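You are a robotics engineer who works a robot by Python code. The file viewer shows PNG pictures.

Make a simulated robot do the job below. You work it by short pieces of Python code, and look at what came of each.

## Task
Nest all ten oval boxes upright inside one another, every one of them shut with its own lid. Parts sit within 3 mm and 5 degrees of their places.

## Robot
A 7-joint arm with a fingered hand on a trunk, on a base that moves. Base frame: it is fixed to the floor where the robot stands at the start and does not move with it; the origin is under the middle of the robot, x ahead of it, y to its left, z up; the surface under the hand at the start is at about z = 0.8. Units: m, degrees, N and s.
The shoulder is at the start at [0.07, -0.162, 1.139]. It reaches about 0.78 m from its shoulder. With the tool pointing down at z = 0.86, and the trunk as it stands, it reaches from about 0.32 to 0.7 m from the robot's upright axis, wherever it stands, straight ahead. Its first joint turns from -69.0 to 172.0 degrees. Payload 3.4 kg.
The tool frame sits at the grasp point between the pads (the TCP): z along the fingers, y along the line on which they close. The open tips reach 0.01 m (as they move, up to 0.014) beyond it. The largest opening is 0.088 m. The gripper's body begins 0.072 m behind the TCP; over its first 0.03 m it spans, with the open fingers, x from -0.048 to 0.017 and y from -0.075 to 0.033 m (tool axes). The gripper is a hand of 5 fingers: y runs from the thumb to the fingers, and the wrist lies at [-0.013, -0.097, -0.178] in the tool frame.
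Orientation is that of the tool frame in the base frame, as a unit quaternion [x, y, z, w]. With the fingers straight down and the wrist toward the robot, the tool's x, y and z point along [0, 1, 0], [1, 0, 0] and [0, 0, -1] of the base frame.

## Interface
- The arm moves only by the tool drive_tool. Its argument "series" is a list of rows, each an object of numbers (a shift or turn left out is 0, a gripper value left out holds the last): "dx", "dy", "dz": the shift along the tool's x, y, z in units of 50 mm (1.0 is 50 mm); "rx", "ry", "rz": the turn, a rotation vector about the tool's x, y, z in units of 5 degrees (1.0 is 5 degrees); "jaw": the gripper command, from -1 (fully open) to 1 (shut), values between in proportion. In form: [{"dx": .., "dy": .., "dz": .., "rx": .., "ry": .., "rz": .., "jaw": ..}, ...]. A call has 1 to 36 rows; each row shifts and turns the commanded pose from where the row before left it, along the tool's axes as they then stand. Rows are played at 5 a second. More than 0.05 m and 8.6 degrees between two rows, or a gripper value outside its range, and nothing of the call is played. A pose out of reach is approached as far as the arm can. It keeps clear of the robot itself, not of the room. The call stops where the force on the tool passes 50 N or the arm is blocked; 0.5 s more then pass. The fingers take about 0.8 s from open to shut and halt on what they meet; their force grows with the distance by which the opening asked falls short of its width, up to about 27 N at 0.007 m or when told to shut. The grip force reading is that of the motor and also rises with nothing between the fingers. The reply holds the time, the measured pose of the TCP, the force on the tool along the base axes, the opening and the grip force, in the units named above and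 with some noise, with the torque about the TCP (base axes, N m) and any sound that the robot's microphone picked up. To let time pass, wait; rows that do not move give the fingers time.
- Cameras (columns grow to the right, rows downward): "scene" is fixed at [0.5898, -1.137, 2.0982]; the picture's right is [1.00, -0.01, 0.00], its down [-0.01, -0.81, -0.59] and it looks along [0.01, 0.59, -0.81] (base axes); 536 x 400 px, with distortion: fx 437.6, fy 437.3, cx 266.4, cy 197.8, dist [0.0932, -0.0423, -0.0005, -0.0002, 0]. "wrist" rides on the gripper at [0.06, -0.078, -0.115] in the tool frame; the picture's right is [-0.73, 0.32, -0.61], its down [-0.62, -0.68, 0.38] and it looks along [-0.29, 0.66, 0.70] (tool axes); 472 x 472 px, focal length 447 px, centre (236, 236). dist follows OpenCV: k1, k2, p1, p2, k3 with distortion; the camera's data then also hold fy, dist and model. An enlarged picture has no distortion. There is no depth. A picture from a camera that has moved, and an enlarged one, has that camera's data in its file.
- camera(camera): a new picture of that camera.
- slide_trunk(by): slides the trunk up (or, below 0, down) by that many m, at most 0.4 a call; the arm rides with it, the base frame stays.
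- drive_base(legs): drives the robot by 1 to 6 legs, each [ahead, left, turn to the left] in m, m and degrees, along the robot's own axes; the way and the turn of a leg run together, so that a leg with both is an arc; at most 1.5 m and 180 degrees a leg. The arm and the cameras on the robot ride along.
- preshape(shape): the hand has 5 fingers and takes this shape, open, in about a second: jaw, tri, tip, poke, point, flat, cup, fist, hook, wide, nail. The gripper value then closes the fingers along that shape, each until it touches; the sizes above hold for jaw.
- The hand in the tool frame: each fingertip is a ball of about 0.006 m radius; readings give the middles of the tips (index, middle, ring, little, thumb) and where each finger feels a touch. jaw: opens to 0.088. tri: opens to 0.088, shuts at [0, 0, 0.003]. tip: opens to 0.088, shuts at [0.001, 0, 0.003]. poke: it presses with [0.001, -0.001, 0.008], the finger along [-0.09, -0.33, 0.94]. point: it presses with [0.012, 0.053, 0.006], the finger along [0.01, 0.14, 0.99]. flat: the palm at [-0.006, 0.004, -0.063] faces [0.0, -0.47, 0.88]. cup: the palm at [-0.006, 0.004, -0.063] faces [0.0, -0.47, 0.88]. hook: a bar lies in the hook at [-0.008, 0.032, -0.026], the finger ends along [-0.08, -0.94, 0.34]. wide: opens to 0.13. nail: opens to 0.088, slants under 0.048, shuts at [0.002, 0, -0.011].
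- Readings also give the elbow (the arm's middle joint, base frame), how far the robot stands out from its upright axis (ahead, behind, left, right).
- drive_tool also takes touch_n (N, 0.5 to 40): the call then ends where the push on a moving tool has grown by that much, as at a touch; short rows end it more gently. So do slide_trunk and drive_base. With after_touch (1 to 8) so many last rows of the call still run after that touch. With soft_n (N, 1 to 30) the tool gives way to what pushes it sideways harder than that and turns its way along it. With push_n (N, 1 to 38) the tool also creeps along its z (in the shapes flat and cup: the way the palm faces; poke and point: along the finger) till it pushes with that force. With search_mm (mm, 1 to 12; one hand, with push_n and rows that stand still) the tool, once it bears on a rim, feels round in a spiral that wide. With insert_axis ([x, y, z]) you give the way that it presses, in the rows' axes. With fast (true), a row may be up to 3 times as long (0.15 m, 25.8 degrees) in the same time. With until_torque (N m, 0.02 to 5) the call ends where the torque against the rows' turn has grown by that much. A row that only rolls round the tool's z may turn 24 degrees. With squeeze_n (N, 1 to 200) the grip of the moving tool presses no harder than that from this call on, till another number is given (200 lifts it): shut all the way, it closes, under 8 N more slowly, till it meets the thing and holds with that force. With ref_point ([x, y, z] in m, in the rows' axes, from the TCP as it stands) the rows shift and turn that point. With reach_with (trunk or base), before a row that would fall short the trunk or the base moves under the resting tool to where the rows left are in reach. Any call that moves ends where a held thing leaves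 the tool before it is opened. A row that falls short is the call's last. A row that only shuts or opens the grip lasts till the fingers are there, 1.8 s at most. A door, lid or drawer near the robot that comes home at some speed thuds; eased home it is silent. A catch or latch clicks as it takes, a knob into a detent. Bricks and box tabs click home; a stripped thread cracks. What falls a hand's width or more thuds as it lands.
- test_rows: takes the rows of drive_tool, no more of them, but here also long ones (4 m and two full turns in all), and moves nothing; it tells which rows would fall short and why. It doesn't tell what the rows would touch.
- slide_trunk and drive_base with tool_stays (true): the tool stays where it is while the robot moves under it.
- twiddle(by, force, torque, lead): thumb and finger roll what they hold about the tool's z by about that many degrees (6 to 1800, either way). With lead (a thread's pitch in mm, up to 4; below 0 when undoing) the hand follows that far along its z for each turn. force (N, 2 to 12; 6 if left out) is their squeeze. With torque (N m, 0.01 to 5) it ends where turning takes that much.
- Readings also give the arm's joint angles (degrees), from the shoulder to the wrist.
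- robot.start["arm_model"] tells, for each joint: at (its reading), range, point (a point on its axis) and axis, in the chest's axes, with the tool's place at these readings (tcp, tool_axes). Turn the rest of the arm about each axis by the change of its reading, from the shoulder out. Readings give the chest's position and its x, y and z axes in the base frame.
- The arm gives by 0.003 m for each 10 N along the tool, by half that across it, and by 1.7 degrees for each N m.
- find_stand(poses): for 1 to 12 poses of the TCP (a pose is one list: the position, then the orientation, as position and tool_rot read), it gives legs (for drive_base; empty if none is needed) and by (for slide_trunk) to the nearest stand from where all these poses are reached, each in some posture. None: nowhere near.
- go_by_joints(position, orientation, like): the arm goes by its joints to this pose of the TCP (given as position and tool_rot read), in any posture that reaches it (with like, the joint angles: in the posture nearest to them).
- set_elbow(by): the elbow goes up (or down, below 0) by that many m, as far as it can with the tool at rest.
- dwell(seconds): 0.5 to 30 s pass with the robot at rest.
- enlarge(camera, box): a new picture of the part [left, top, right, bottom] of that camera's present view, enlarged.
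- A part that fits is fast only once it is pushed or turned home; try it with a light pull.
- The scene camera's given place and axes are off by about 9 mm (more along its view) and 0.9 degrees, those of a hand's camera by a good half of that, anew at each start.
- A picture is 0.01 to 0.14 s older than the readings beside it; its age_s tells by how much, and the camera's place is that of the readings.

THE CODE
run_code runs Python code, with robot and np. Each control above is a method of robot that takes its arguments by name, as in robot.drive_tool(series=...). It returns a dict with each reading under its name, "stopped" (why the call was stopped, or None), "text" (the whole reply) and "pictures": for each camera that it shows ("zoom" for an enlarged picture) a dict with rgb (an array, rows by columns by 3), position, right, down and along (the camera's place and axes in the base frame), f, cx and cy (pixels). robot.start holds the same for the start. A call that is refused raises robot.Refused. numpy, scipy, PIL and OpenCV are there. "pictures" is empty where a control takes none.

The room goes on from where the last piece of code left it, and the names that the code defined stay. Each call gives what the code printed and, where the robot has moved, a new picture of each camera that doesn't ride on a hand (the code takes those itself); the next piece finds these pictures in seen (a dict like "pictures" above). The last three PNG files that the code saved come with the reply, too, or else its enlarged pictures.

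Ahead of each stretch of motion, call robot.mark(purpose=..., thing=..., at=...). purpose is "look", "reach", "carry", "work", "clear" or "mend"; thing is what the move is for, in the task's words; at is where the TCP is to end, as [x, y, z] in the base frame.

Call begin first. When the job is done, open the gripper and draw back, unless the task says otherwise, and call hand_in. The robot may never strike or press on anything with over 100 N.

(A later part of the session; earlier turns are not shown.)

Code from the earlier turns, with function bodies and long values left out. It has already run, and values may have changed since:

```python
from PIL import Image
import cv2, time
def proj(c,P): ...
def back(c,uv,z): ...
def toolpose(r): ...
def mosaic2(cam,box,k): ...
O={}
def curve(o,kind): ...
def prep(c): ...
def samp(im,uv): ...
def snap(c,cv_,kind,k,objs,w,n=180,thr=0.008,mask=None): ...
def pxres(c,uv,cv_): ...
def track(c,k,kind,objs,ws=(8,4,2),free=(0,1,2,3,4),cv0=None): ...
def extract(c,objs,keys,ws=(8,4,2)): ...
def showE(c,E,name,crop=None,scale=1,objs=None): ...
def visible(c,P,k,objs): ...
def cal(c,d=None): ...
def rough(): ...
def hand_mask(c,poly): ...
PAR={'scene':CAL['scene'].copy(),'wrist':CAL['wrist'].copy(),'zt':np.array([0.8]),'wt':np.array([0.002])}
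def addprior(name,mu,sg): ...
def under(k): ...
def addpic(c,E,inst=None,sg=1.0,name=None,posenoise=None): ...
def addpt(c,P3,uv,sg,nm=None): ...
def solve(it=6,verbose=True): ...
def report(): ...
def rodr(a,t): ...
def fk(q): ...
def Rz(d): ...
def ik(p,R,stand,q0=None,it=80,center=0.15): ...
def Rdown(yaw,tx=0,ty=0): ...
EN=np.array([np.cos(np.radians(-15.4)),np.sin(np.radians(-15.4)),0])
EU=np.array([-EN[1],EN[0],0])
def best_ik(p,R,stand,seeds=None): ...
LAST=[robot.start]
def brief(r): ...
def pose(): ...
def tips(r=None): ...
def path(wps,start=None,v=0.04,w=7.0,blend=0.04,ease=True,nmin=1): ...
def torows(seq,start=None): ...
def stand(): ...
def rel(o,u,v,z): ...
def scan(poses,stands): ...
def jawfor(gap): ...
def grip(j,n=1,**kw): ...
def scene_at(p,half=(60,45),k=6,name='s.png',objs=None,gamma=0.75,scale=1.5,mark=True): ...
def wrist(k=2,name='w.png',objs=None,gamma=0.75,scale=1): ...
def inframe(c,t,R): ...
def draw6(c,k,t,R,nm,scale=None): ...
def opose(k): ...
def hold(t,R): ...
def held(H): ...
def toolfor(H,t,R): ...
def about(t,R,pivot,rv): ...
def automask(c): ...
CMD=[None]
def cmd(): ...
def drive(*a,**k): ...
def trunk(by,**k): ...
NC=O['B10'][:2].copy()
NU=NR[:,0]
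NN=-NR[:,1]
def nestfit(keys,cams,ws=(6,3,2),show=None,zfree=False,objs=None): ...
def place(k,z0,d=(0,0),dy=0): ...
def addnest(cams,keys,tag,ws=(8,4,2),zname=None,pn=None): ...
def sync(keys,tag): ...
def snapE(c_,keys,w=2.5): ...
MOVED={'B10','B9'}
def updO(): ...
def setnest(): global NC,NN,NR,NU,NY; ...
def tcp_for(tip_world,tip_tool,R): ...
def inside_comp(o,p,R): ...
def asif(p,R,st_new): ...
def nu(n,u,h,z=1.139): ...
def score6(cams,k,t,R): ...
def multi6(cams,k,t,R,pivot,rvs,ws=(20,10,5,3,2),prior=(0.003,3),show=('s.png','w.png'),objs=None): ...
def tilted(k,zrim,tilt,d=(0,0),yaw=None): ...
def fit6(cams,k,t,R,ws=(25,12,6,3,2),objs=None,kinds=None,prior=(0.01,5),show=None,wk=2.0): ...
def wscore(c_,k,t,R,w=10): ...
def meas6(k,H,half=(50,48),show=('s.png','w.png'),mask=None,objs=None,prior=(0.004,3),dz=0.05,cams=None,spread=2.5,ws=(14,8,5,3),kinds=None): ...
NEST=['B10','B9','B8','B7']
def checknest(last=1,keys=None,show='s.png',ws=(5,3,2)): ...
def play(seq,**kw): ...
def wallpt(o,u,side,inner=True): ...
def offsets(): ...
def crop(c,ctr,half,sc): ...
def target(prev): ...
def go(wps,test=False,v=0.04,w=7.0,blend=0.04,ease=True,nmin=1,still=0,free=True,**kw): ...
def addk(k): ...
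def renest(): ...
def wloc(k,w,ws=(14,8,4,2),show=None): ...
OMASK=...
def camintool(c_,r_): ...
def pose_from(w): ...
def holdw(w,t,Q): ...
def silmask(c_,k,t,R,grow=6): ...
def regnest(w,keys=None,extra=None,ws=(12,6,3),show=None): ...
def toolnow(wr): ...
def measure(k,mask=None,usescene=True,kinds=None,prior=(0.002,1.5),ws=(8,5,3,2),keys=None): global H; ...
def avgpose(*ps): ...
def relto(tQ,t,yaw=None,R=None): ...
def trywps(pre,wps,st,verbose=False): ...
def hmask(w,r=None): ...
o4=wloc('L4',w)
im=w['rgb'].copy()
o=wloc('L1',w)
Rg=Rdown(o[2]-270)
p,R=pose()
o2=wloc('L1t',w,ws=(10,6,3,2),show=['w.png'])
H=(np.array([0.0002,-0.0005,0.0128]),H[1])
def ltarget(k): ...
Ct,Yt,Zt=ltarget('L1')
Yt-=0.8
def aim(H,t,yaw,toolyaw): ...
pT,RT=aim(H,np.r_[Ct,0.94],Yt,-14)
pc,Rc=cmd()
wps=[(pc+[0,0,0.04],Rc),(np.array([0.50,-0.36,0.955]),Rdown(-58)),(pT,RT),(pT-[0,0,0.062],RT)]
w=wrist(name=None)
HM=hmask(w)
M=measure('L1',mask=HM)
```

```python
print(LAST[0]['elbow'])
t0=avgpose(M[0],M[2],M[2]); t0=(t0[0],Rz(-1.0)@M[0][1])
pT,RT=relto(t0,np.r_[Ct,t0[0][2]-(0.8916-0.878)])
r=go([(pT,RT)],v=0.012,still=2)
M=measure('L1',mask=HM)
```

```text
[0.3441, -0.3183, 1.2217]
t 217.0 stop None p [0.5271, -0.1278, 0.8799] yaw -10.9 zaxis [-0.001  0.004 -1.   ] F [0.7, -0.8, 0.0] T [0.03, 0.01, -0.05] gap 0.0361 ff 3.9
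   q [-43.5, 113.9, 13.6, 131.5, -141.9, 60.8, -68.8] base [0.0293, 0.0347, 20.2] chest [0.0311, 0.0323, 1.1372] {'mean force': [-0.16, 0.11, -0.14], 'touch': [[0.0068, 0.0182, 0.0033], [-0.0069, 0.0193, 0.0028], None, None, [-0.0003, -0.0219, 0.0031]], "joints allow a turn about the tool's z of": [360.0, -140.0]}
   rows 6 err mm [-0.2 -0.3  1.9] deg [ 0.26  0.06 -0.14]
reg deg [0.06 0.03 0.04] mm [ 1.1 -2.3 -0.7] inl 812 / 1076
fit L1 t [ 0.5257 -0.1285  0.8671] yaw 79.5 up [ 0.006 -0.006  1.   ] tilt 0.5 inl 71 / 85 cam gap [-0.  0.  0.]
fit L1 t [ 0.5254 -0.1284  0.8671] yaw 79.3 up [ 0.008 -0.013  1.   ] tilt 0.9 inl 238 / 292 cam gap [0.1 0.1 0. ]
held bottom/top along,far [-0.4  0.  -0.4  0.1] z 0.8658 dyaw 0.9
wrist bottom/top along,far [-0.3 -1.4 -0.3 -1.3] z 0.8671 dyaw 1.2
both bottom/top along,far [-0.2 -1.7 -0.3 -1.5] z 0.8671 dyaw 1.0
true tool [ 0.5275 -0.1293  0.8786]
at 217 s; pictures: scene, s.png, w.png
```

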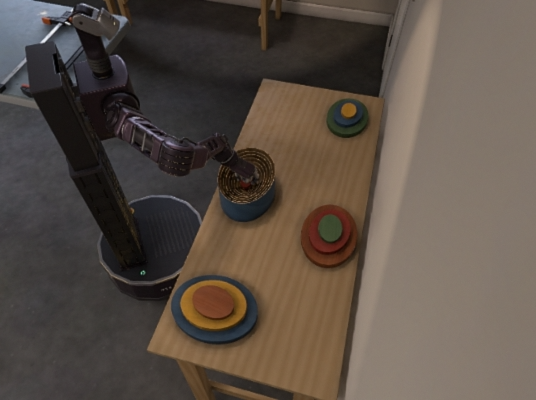

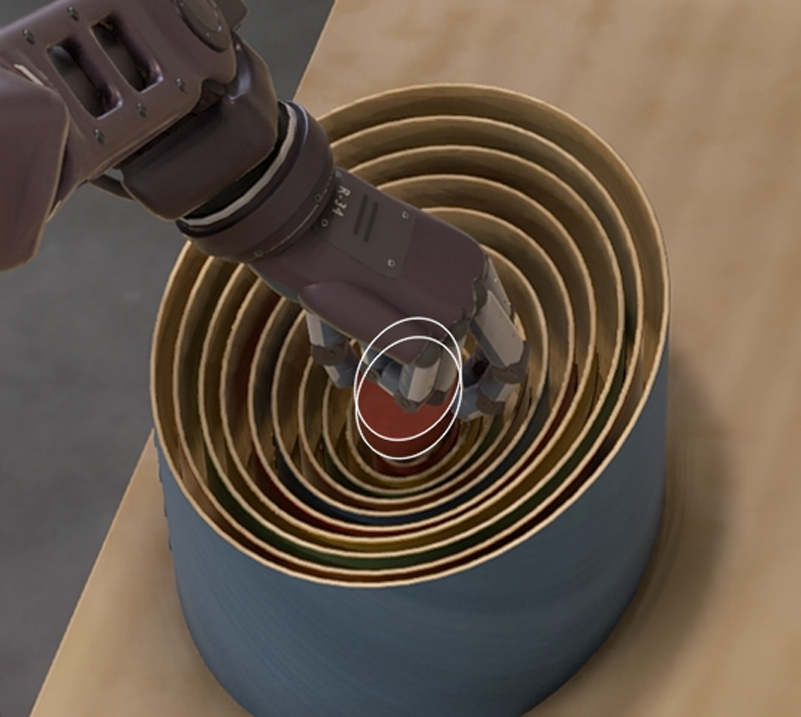

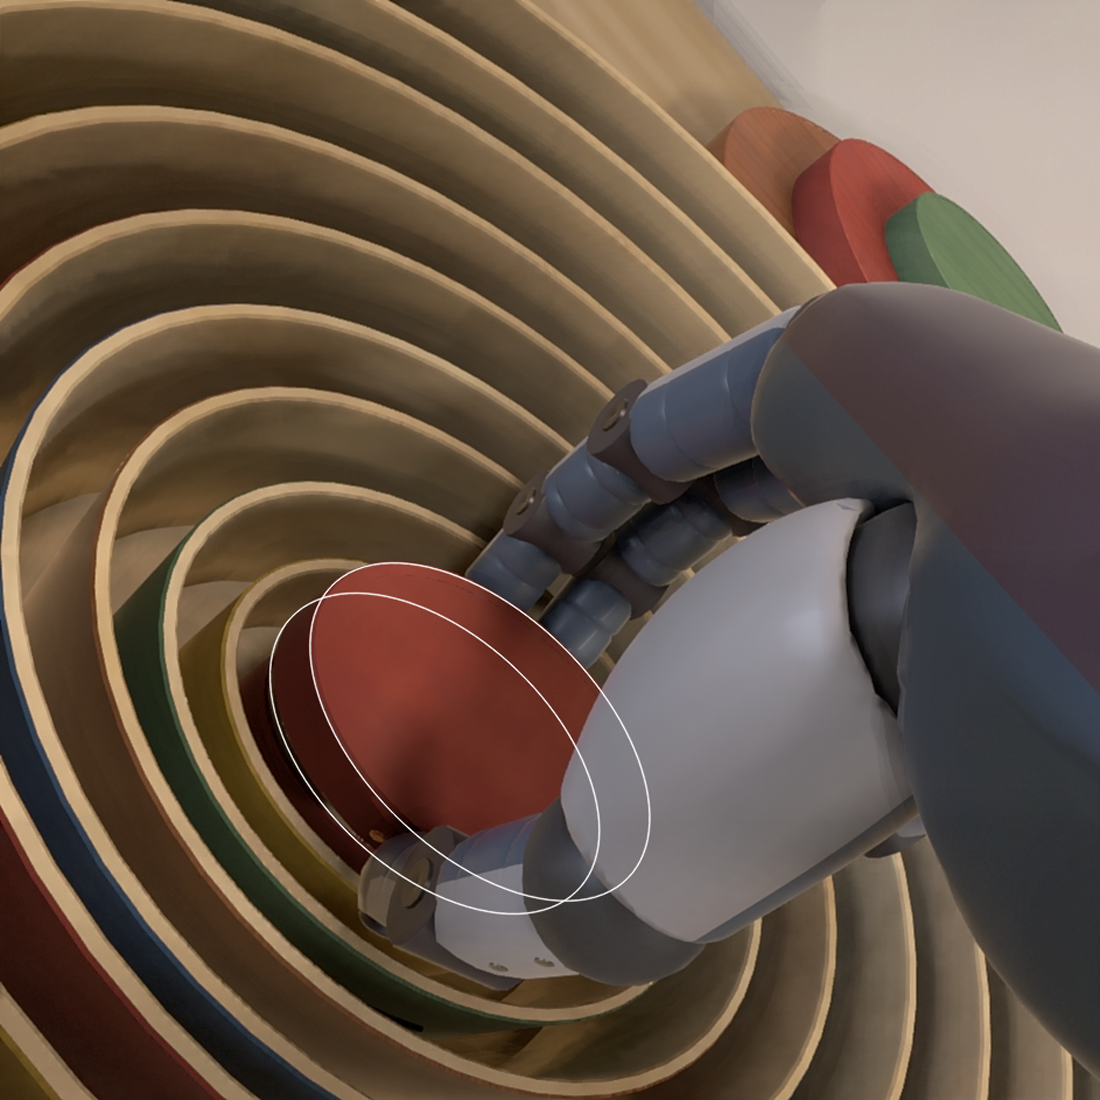

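```python
robot.mark(purpose='clear',thing='red lid 1',at=[0.53,-0.13,0.96])
grip(jawfor(0.045),n=1)
O['L1']=np.r_[Ct,Yt,PAR['sL1'][:2],Zt,Zt+PAR['sL1'][2]]; MOVED.add('L1')
def checklid(k,usew=True,ws=(6,4,3,2)):
    t,Q=opose(k); cams=[scene_at(np.r_[NC,0.89],half=(40,40),name=None)]; objs={j:O[j] for j in NEST if j[0]=='B' and int(j[1:])>int(k[1:])}
    if usew:
        w=wrist(name=None); w['mask']=hmask(w); wr=regnest(w,keys=list(objs)) if objs else w; cams.append(wr)
    t,Q=fit6(cams,k,t,Q,ws=ws,prior=(0.004,4),kinds=['to'],objs=objs,show=['s.png','w.png'][:len(cams)])
    top=t+Q[:,2]*PAR['s'+k][2]; b=O['B'+k[1:]]
    print('lid vs box: along %.1f far %.1f top above rim %.1f yaw %.1f tilt %.1f'%((top[:2]-b[:2])@NU[:2]*1e3,(top[:2]-b[:2])@NN[:2]*1e3,(top[2]-b[6])*1e3,(np.degrees(np.arctan2(Q[1,0],Q[0,0]))-b[2]+90)%180-90,np.degrees(np.arccos(Q[2,2]))))
    return t,Q,cams
t,Q,cams=checklid('L1')
```

```text
t 218.4 stop None p [0.5267, -0.1277, 0.8796] yaw -10.9 zaxis [-0.001  0.004 -1.   ] F [0.4, -0.5, -0.2] T [0.0, 0.01, 0.01] gap 0.0444 ff 0.1
   q [-43.6, 113.9, 13.7, 131.6, -142.0, 60.8, -68.7] base [0.0293, 0.0347, 20.2] chest [0.0311, 0.0323, 1.1372] {'mean force': [0.13, -0.03, -0.16], "joints allow a turn about the tool's z of": [360.0, -140.0]}
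   tips [[0.0073, 0.0274, 0.0029], [-0.0069, 0.0283, 0.004], [-0.0206, -0.0068, -0.0466], [-0.03, -0.0076, -0.0525], [0.0002, -0.0284, 0.003]]
reg deg [ 0.03 -0.02  0.03] mm [ 1.  -2.1 -0.8] inl 899 / 1151
fit L1 t [ 0.5284 -0.1304  0.846 ] yaw 78.4 up [-0.009  0.06   0.998] tilt 3.5 inl 164 / 188 cam gap [0.1 0.  0. ]
lid vs box: along -0.7 far 1.4 top above rim 1.6 yaw -0.7 tilt 3.5
at 218 s; pictures: scene, s.png, w.png
```

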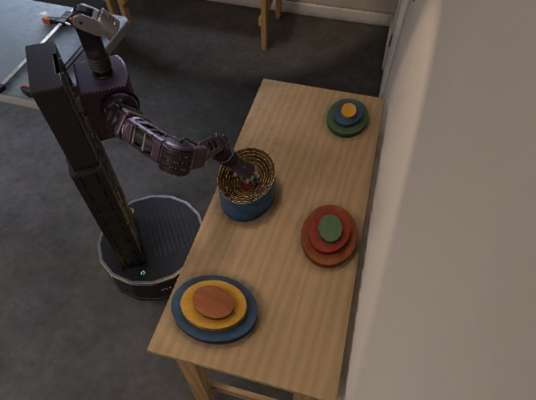

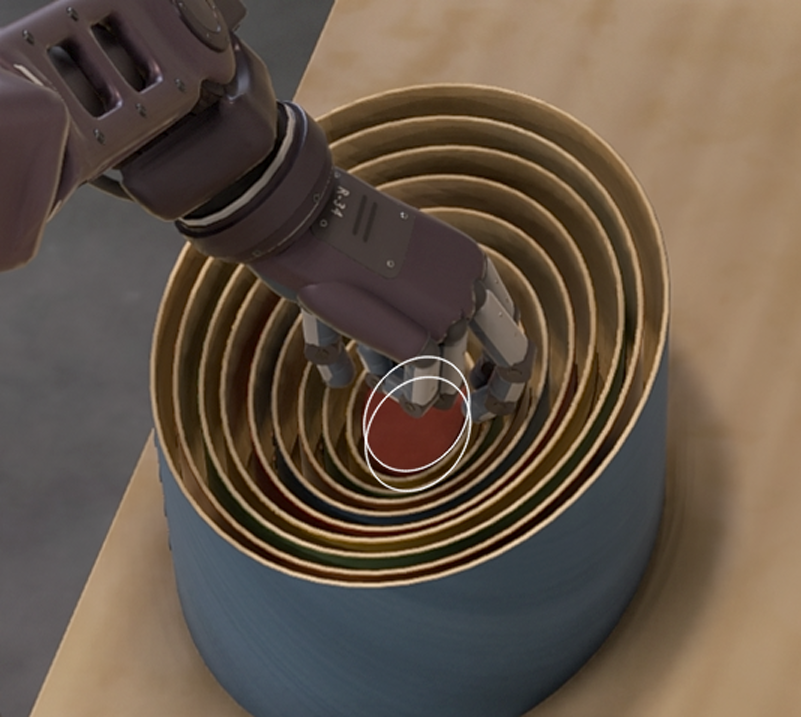

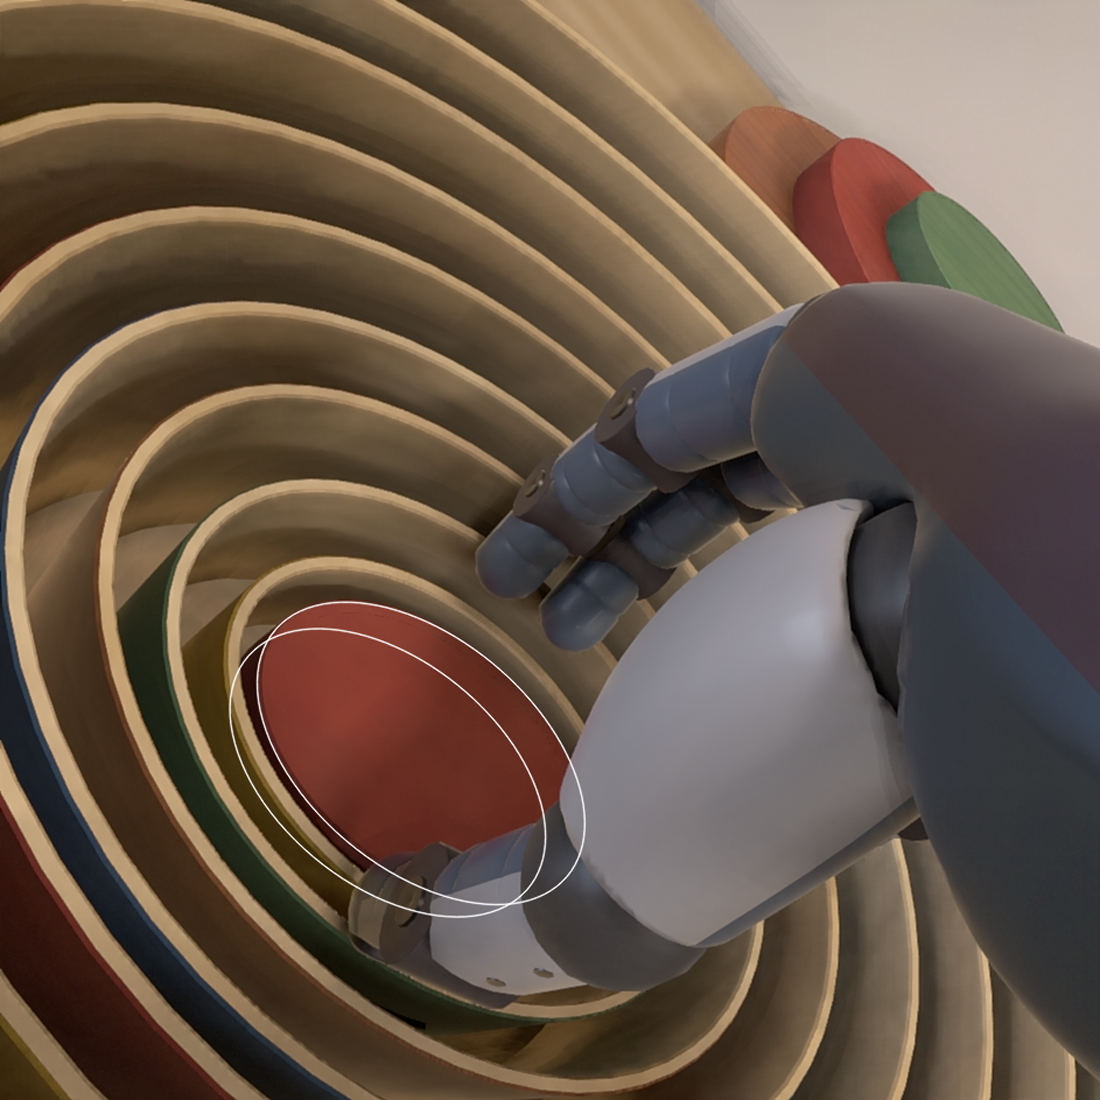

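```python
O['L1'][:2]=t[:2]; O['L1'][5:7]=0.8585-0.0122,0.8585
nestfit(['L1'],cams,ws=(4,3,2),zfree=True,objs=NEST[:-1]+['L1'],show=['s.png','w.png'])
def cropshow(c,p,half,name,scale=4,gamma=0.6):
    u=proj(c,p)[0].astype(int); im=c['rgb'][max(u[1]-half,0):u[1]+half,max(u[0]-half,0):u[0]+half]; im=(255*(im/255.)**gamma).astype(np.uint8)
    Image.fromarray(cv2.resize(im,None,fx=scale,fy=scale,interpolation=cv2.INTER_CUBIC)).save(name)
cropshow(cams[0],np.r_[NC,0.86],70,'s.png',scale=6)
cropshow(cams[1],np.r_[NC,0.86],200,'w2.png',scale=2.5)
```

```text
L1 along -0.6 far -0.1 mm yaw 6.0 ztop 0.8594 inl 173 / 217
at 218 s; pictures: w.png, s.png, w2.png
```

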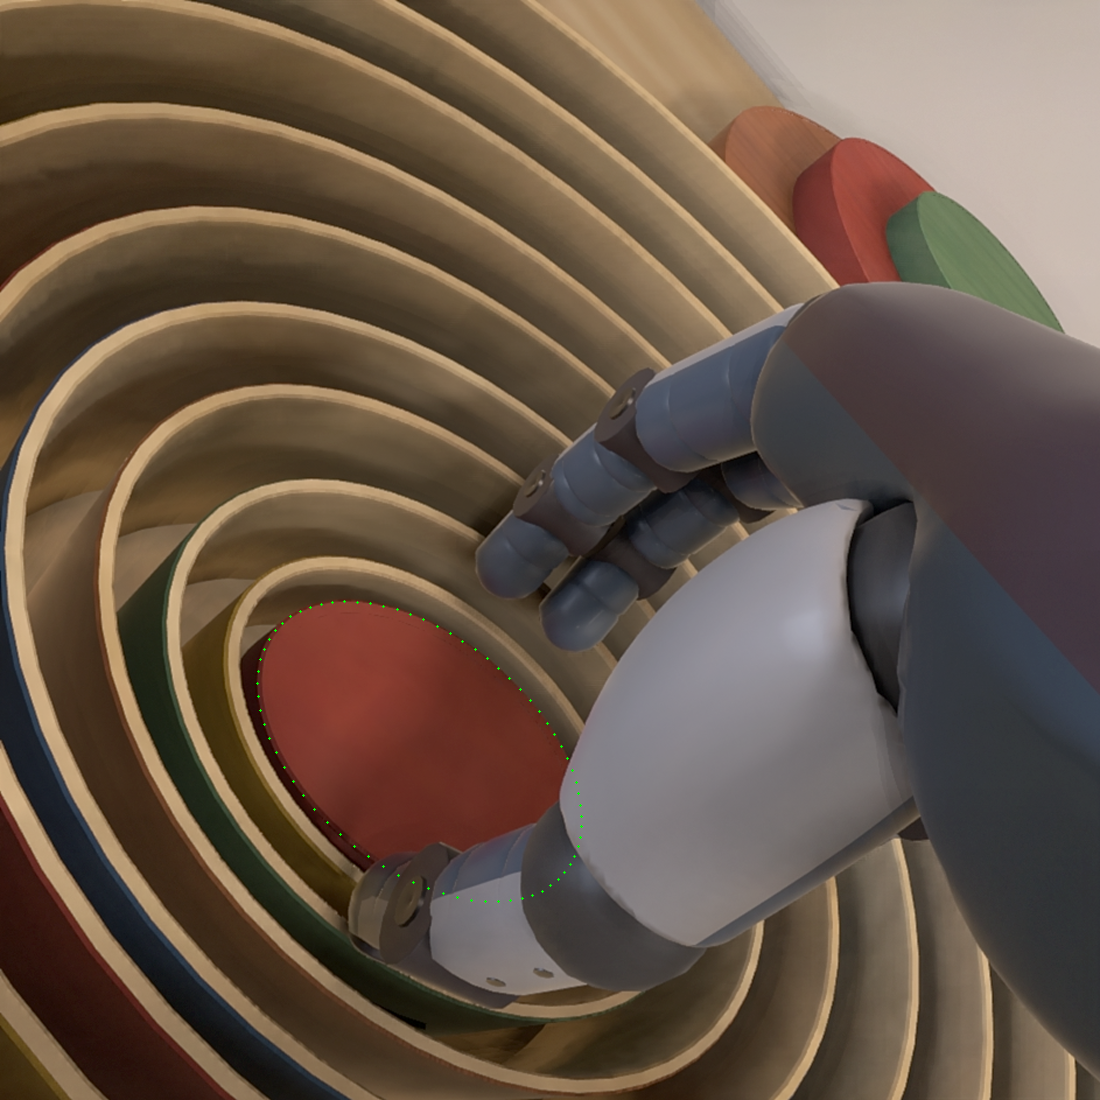

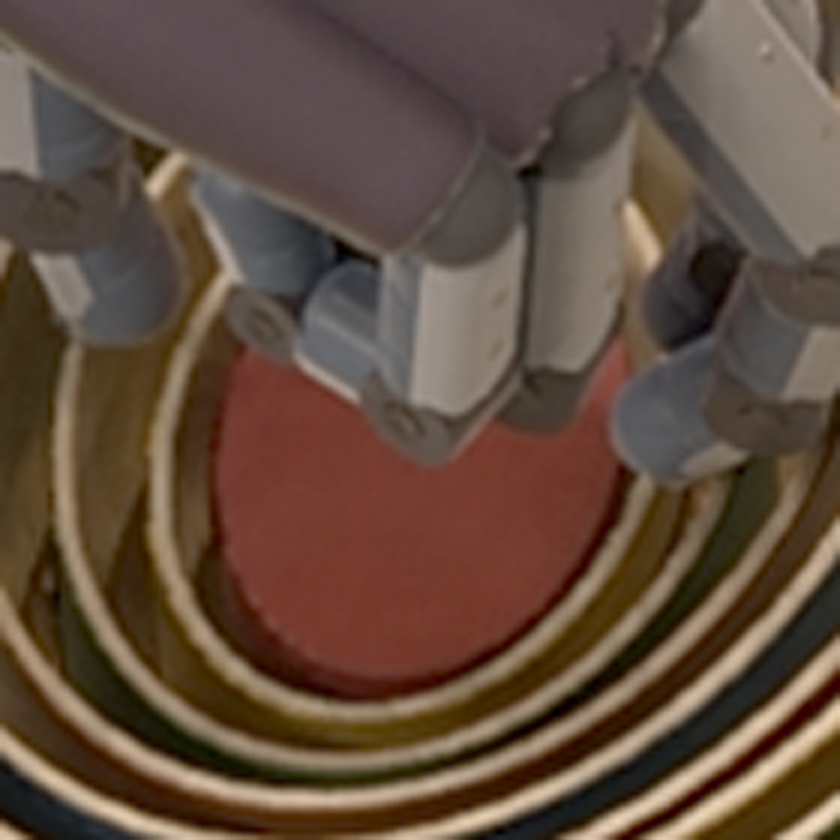

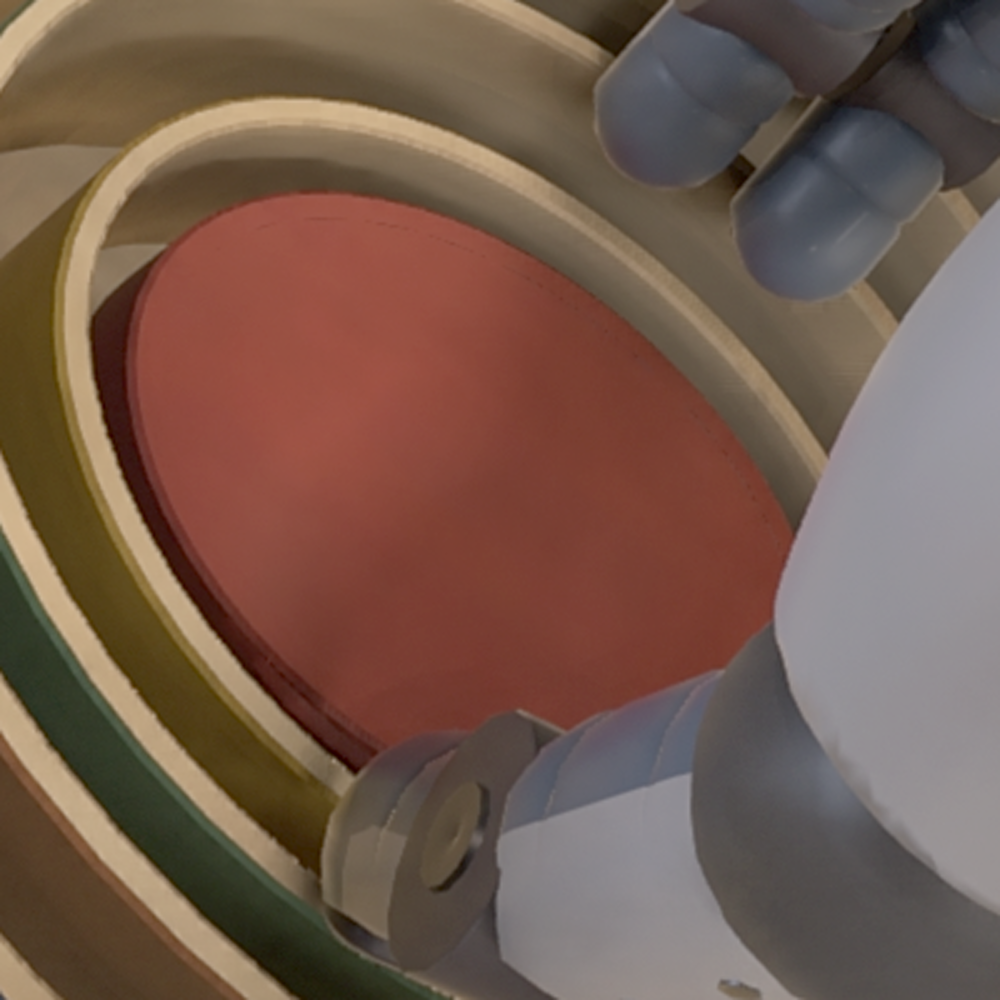

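```python
oL=O['L2']; pL=np.r_[oL[:2],oL[6]]; Rg=Rdown(oL[2]-90)
pc,Rc=cmd()
for st in [(0.25,0.375,15),(0.28,0.38,15),(0.28,0.38,30),(0.27,0.33,30),(0.29,0.42,0),(0.29,0.42,15),(0.29,0.42,30),(0.27,0.33,45)]:
    st=np.array(st); wps=[(pL+[0,0,0.09],Rg),(pL,Rg),(pL+[0,0,0.09],Rg)]
    print(st,round(EN[:2]@st[:2],3),round(EU[:2]@st[:2],3),np.round(asif(*wps[0],st)[0],3),trywps([(pc+[0,0,0.07],Rc)],wps,st))
```

```text
[ 0.25   0.375 15.   ] 0.141 0.428 [ 0.733 -0.011  0.944] (11, 'would fall short: row 8, 9 (row 8: joint 1, 2 at its end (1 is at the shoulder); short by 0.031 m and 0.0 degrees; another posture of the arm reaches the last pose; with reach_with the robot looks for a place from which the rows a')
[ 0.28  0.38 15.  ] 0.169 0.441 [ 0.704 -0.019  0.944] (10, 'would fall short: row 8 (row 8: joint 1, 2 at its end (1 is at the shoulder); short by 0.026 m and 0.0 degrees; another posture of the arm reaches the last pose; with reach_with the robot looks for a place from which the rows are ')
[ 0.28  0.38 30.  ] 0.169 0.441 [ 0.668 -0.191  0.944] (9, 'every row is in reach')
[ 0.27  0.33 30.  ] 0.173 0.39 [ 0.686 -0.144  0.944] (9, 'every row is in reach')
[0.29 0.42 0.  ] 0.168 0.482 [0.698 0.116 0.944] (12, 'would fall short: row 8, 9, 10 (row 8: joint 1, 2 at its end (1 is at the shoulder); short by 0.047 m and 3.0 degrees; another posture of the arm reaches the last pose; with reach_with the robot looks for a place from which the ro')
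[ 0.29  0.42 15.  ] 0.168 0.482 [ 0.697 -0.06   0.944] (10, 'every row is in reach')
[ 0.29  0.42 30.  ] 0.168 0.482 [ 0.651 -0.229  0.944] (9, 'every row is in reach')
[ 0.27  0.33 45.  ] 0.173 0.39 [ 0.618 -0.307  0.944] (10, 'every row is in reach')
at 218 s; pictures: scene
```

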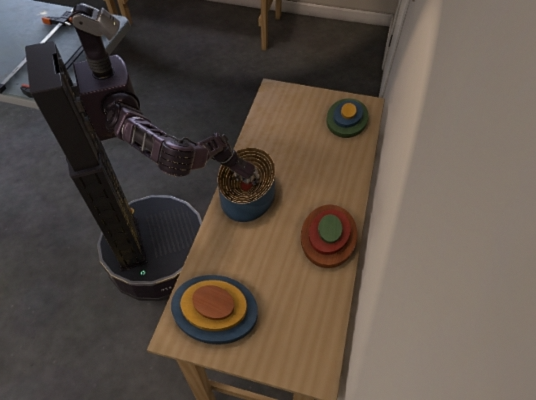

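```python
stC=np.array([0.28,0.40,28.])
p1,R1=asif(pL+[0,0,0.095],Rg,stC)
r=go([(pc+[0,0,0.07],Rc),(p1,R1,jawfor(0.076))],v=0.04)
robot.mark(purpose='reach',thing='yellow lid 2',at=[float(x) for x in pL])
r=drive(*stC)
NEST.remove('B1'); NEST.append('L1')
c=checknest(); offsets()
w=wrist(name='w.png',objs={k:O[k] for k in('L2','L5','L8')})
```

```text
t 220.6 stop None p [0.6717, -0.1876, 0.9494] yaw -19.6 zaxis [ 0.004 -0.002 -1.   ] F [0.4, -0.1, -0.2] T [0.02, -0.02, -0.02] gap 0.0767 ff 0.1
   q [-42.8, 124.4, 17.1, 94.9, -108.6, 45.9, -96.7] base [0.0293, 0.0347, 20.2] chest [0.0321, 0.0324, 1.1353] {"joints allow a turn about the tool's z of": [70.0, -40.0]}
   rows 8 err mm [-0.5  1.2  0.5] deg [-0.12 -0.23  0.57]
t 223.6 stop None p [0.9426, 0.2745, 0.9495] yaw -11.4 zaxis [ 0.004 -0.002 -1.   ] F [0.3, -0.1, -0.7] T [-0.02, 0.0, 0.01] gap 0.0767 ff 0.1
   q [-42.9, 124.4, 17.2, 94.9, -108.7, 45.9, -96.6] base [0.2749, 0.3991, 28.3] chest [0.2774, 0.3994, 1.1355] 
B10 along -0.0 far 0.0 mm yaw 0.0 ztop 0.9141 inl 361 / 361
B9 along -1.3 far -0.6 mm yaw -0.3 ztop 0.9077 inl 359 / 360
B8 along -0.0 far 0.1 mm yaw -3.1 ztop 0.9013 inl 361 / 361
B7 along 0.4 far -1.8 mm yaw -2.8 ztop 0.8949 inl 361 / 361
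B6 along -0.4 far -0.6 mm yaw -2.2 ztop 0.8885 inl 361 / 361
B5 along 0.4 far -1.7 mm yaw -0.9 ztop 0.8822 inl 361 / 361
B4 along 0.1 far -0.7 mm yaw -2.2 ztop 0.8758 inl 361 / 361
B3 along -1.3 far -1.1 mm yaw 1.1 ztop 0.8694 inl 361 / 361
B2 along -1.4 far -0.9 mm yaw 1.2 ztop 0.8629 inl 361 / 361
L1 along -0.1 far -0.7 mm yaw 5.7 ztop 0.8594 inl 145 / 146
B10 abs -0.0 0.0 yaw 0.0
B9 abs -1.3 -0.6 yaw -0.3  rel -1.3 -0.6 |1.4| yaw -0.3
B8 abs -0.0 0.1 yaw -3.1  rel 1.3 0.7 |1.5| yaw -2.9
B7 abs 0.4 -1.8 yaw -2.8  rel 0.5 -1.9 |2.0| yaw 0.3
B6 abs -0.4 -0.6 yaw -2.2  rel -0.8 1.2 |1.4| yaw 0.6
B5 abs 0.4 -1.7 yaw -0.9  rel 0.7 -1.1 |1.3| yaw 1.3
B4 abs 0.1 -0.7 yaw -2.2  rel -0.3 1.0 |1.1| yaw -1.3
B3 abs -1.3 -1.1 yaw 1.1  rel -1.4 -0.4 |1.4| yaw 3.3
B2 abs -1.4 -0.9 yaw 1.2  rel -0.1 0.2 |0.2| yaw 0.1
L1 abs -0.1 -0.7 yaw 5.7  rel 1.3 0.2 |1.3| yaw 4.5
at 224 s; pictures: scene, s.png, w.png
```

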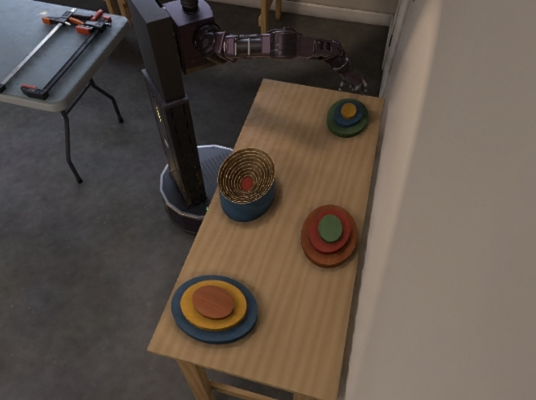

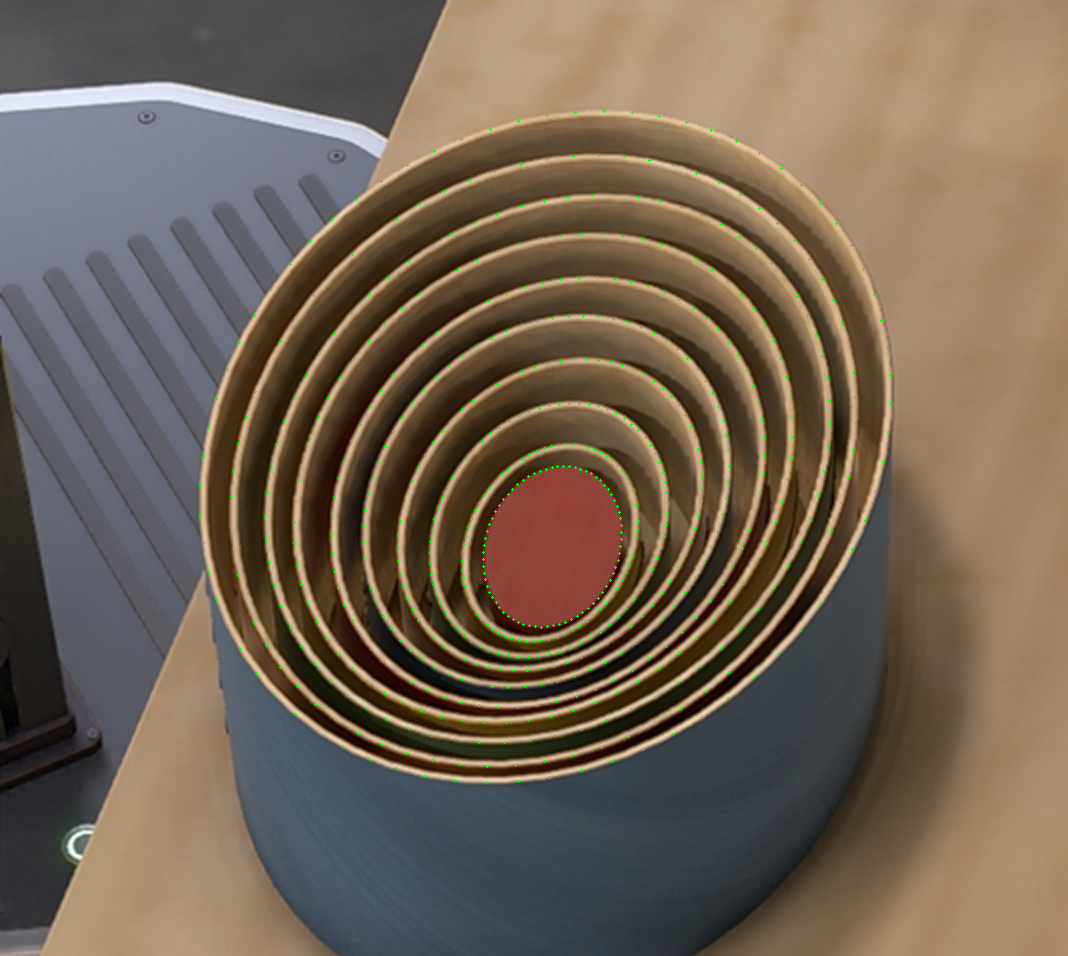

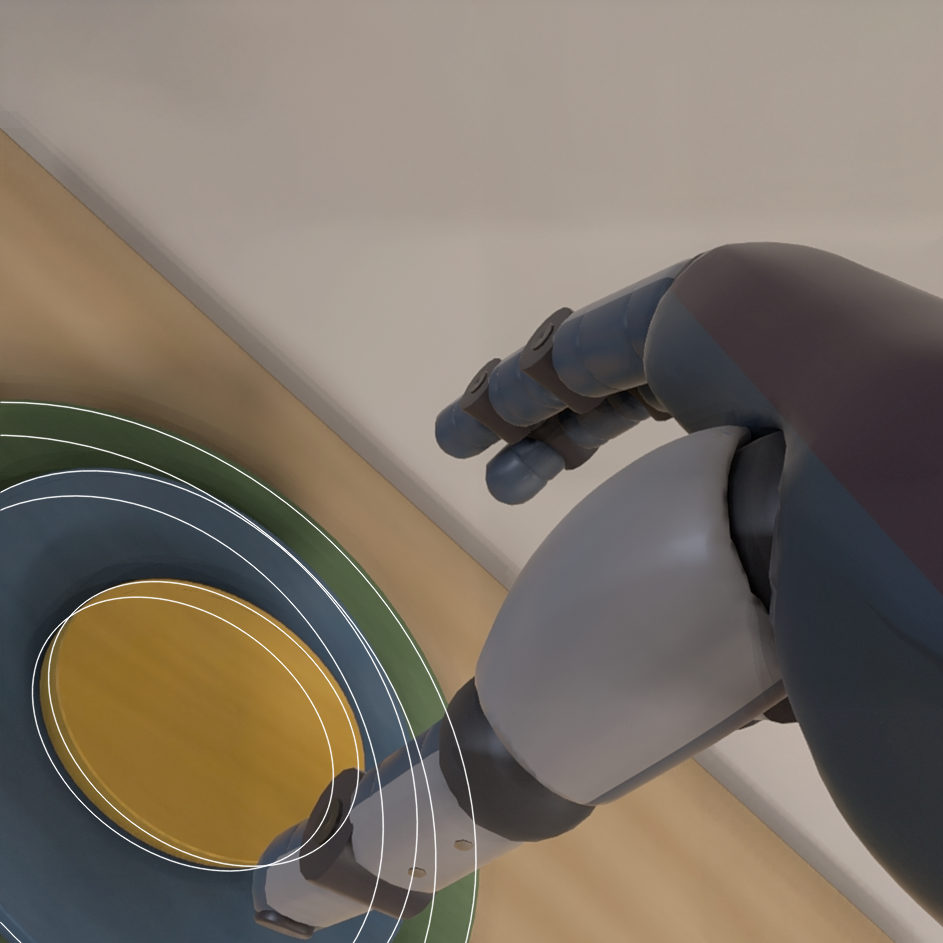

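```python
pc,Rc=cmd(); oL1=O['L1']
Rt_=Rdown(oL1[2]-180)
wps=[(np.array([0.76,0.02,0.965]),Rdown(-55)),(np.r_[oL1[:2],0.955],Rt_,jawfor(0.026)),(np.r_[oL1[:2],0.868],Rt_)]
go(wps,test=True,v=0.04,w=7.5,blend=0.03)
go(wps+[(np.r_[oL1[:2],0.95],Rt_),(np.array([0.76,0.02,0.96]),Rdown(-55)),(pL+[0,0,0.05],Rg),(pL,Rg)],test=True,v=0.06,w=12,blend=0.0)
```

```text
19 every row is in reach
35 every row is in reach
at 224 s; pictures: scene
```

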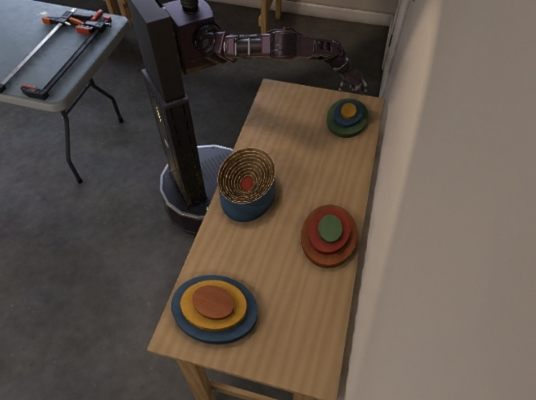

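```python
robot.mark(purpose='mend',thing='red lid 1',at=[float(oL1[0]),float(oL1[1]),0.869])
wps[-1]=(np.r_[oL1[:2],0.879],Rt_)
r=go(wps,v=0.04,w=7.5,blend=0.03,still=2)
w=wrist(name=None); w['mask']=hmask(w); wr=regnest(w,keys=NEST[:-1]); pt,Rt2=toolnow(wr); print(pt)
nestfit(['L1'],[c,wr],ws=(3,2),zfree=True,objs=NEST,show=['s.png','w.png'])
o_=O['L1'].copy(); nestfit(['L1'],[wr],ws=(3,2),objs=NEST); O['L1']=o_
print(np.array(LAST[0]['fingertips']))
```

```text
t 228.5 stop None p [0.5266, -0.13, 0.8803] yaw -98.3 zaxis [ 0.002 -0.004 -1.   ] F [0.0, -0.4, 0.2] T [0.02, 0.03, 0.01] gap 0.027 ff 0.0
   q [42.7, 136.6, -108.9, 117.1, -128.4, 46.6, -43.7] base [0.2749, 0.3992, 28.3] chest [0.2763, 0.3977, 1.1355] {'mean force': [-0.08, 0.09, -0.01], "joints allow a turn about the tool's z of": [120.0, -50.0]}
   rows 21 err mm [-0.8 -1.4  1.3] deg [-0.24 -0.1  -0.  ]
reg deg [0.2  0.07 0.03] mm [-0.6 -2.6 -0.7] inl 1040 / 1183
[ 0.52530829 -0.13158174  0.87870124]
L1 along -0.7 far -0.6 mm yaw 6.8 ztop 0.8600 inl 219 / 239
L1 along -0.4 far -0.8 mm yaw 8.0 ztop 0.8600 inl 81 / 97
[[ 0.0069  0.0189  0.0035]
 [-0.0068  0.0192  0.0044]
 [-0.0213 -0.0058 -0.0462]
 [-0.0309 -0.0068 -0.0521]
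 [-0.0001 -0.0207  0.0024]]
at 229 s; pictures: scene, s.png, w.png
```

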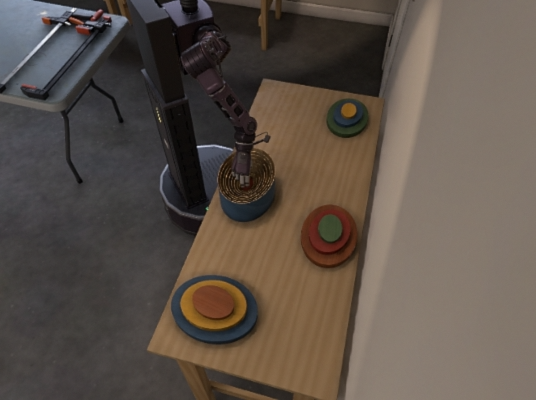

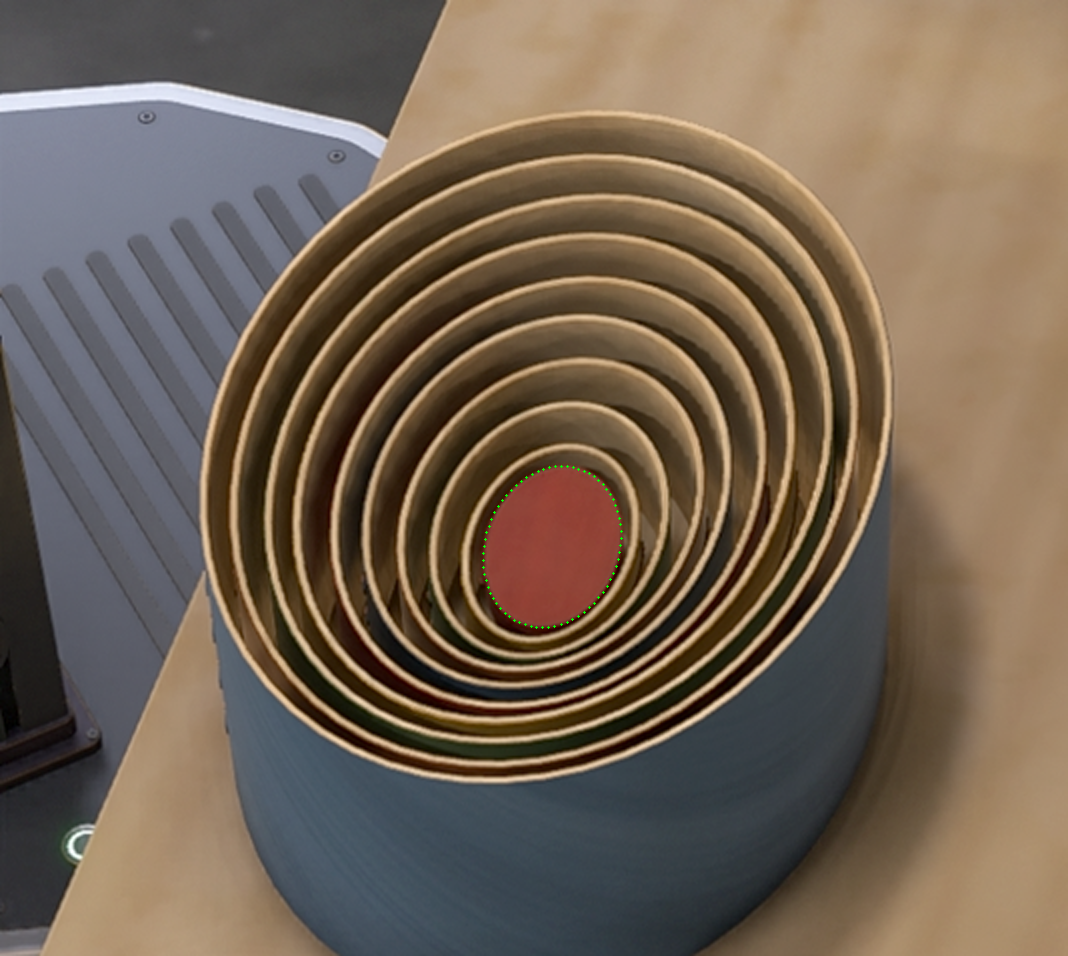

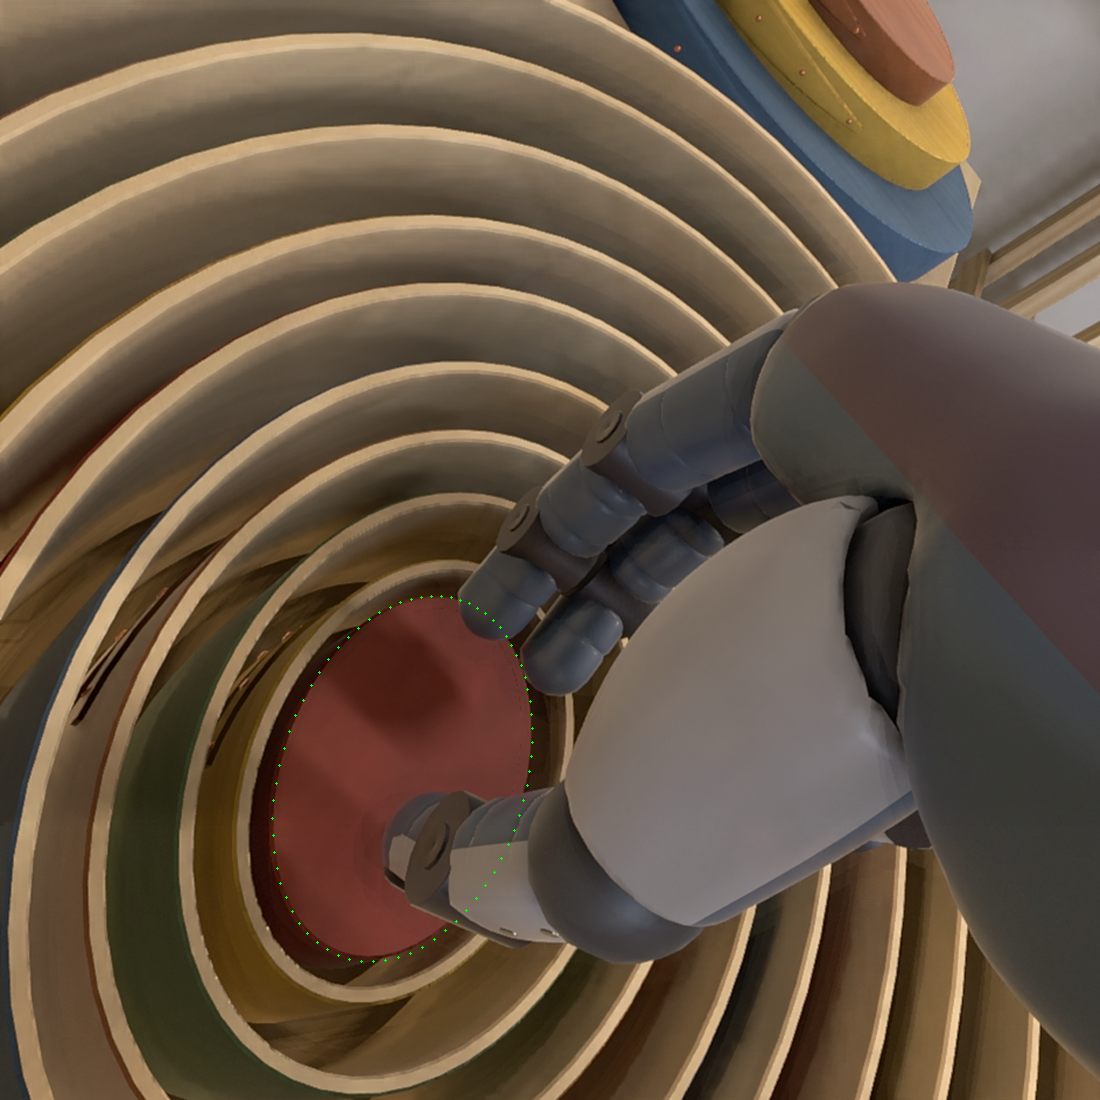

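```python
pc,Rc=cmd(); d=np.r_[O['L1'][:2]-pt[:2],0]
r=go([(pc+d+[0,0,-0.005],Rc),(pc+d+[0,0,-0.0125],Rc)],v=0.002,blend=0.002,ease=False,touch_n=1.5)
```

```text
t 230.5 stop stopped in row 7: the force on the tool changed by as much as was asked; the commanded pose now lies on the row's line, as far along as the tool got p [0.5282, -0.1262, 0.8695] yaw -98.3 zaxis [-0.    -0.004 -1.   ] F [-0.5, 0.1, 0.9] T [-0.04, 0.02, 0.0] gap 0.0268 ff 0.1
   q [44.7, 135.3, -110.2, 116.8, -129.9, 47.9, -42.7] base [0.2749, 0.3992, 28.3] chest [0.2763, 0.3977, 1.1355] {'touch': [None, [-0.0103, 0.0177, 0.0092], None, None, None], "joints allow a turn about the tool's z of": [120.0, -160.0], 'stopped in row 7': "the force on the tool changed by as much as was asked; the commanded pose now lies on the row's line, as far along as the tool got"}
   rows 7 err mm [-0.7  0.9  2.2] deg [-0.07  0.08 -0.  ]
at 230 s; pictures: scene
```

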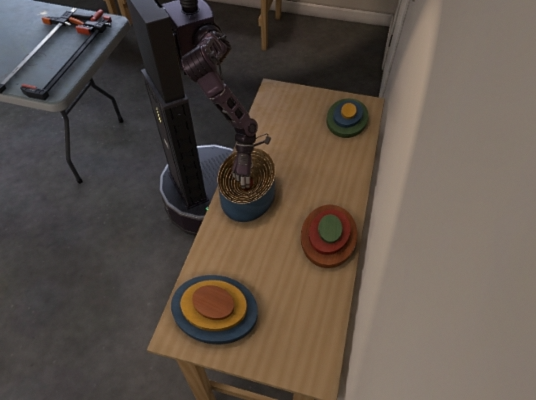

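```python
r=robot.drive_tool(series=[dict(dz=0.0012/0.05),dict(dz=0),dict(dz=0)]); brief(r); CMD[0]=None
```

```text
t 231.2 stop None p [0.528, -0.1261, 0.8693] yaw -98.3 zaxis [ 0.002 -0.002 -1.   ] F [0.6, -1.0, 0.6] T [0.03, 0.0, 0.02] gap 0.0276 ff 0.0
   q [44.8, 135.3, -110.3, 116.7, -129.9, 47.8, -42.8] base [0.2749, 0.3992, 28.3] chest [0.2763, 0.3979, 1.1355] {'mean force': [0.07, -0.01, 1.18], 'touch': [None, None, None, None, [0.0033, -0.0229, 0.0106]], "joints allow a turn about the tool's z of": [120.0, -160.0]}
at 231 s; pictures: scene
```

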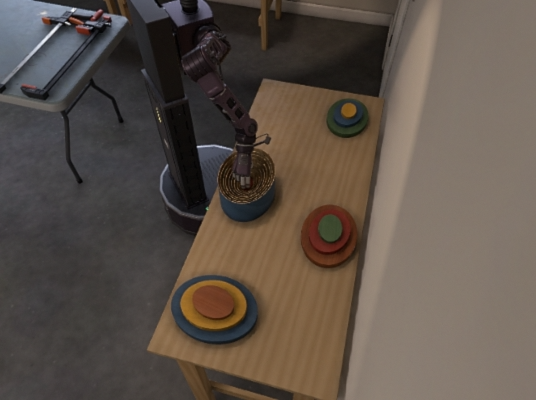

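```python
r=robot.drive_tool(series=[dict(dz=0.0008/0.05),dict(dz=0)]+[dict(rz=5.6/5/3)]*3+[dict(dz=0)]*2); brief(r); CMD[0]=None
w=wrist(name=None); w['mask']=hmask(w); wr=regnest(w,keys=NEST[:-1]); pt,Rt2=toolnow(wr); print(pt)
O['L1'][2]-=4
nestfit(['L1'],[wr],ws=(6,4,3,2),objs=NEST,show=['w.png'])
```

```text
t 233.1 stop None p [0.5282, -0.1264, 0.8695] yaw -104.0 zaxis [ 0.004 -0.002 -1.   ] F [-0.9, -0.5, 5.3] T [0.03, -0.01, -0.01] gap 0.0245 ff 0.3
   q [44.2, 134.1, -108.9, 115.6, -125.0, 50.3, -40.8] base [0.2749, 0.3992, 28.3] chest [0.2759, 0.4001, 1.1349] {'mean force': [0.13, -0.23, 5.44], 'touch': [[0.0084, 0.0212, 0.0098], [-0.0111, 0.0178, 0.0103], None, None, [0.0033, -0.0218, 0.0099]], "joints allow a turn about the tool's z of": [110.0, -170.0]}
reg deg [ 0.24 -0.01 -0.02] mm [-0.6 -3.  -1.2] inl 968 / 1127
[ 0.52714005 -0.1298576   0.86864611]
L1 along -0.2 far -1.0 mm yaw 7.0 ztop 0.8600 inl 62 / 65
at 234 s; pictures: scene, w.png
```

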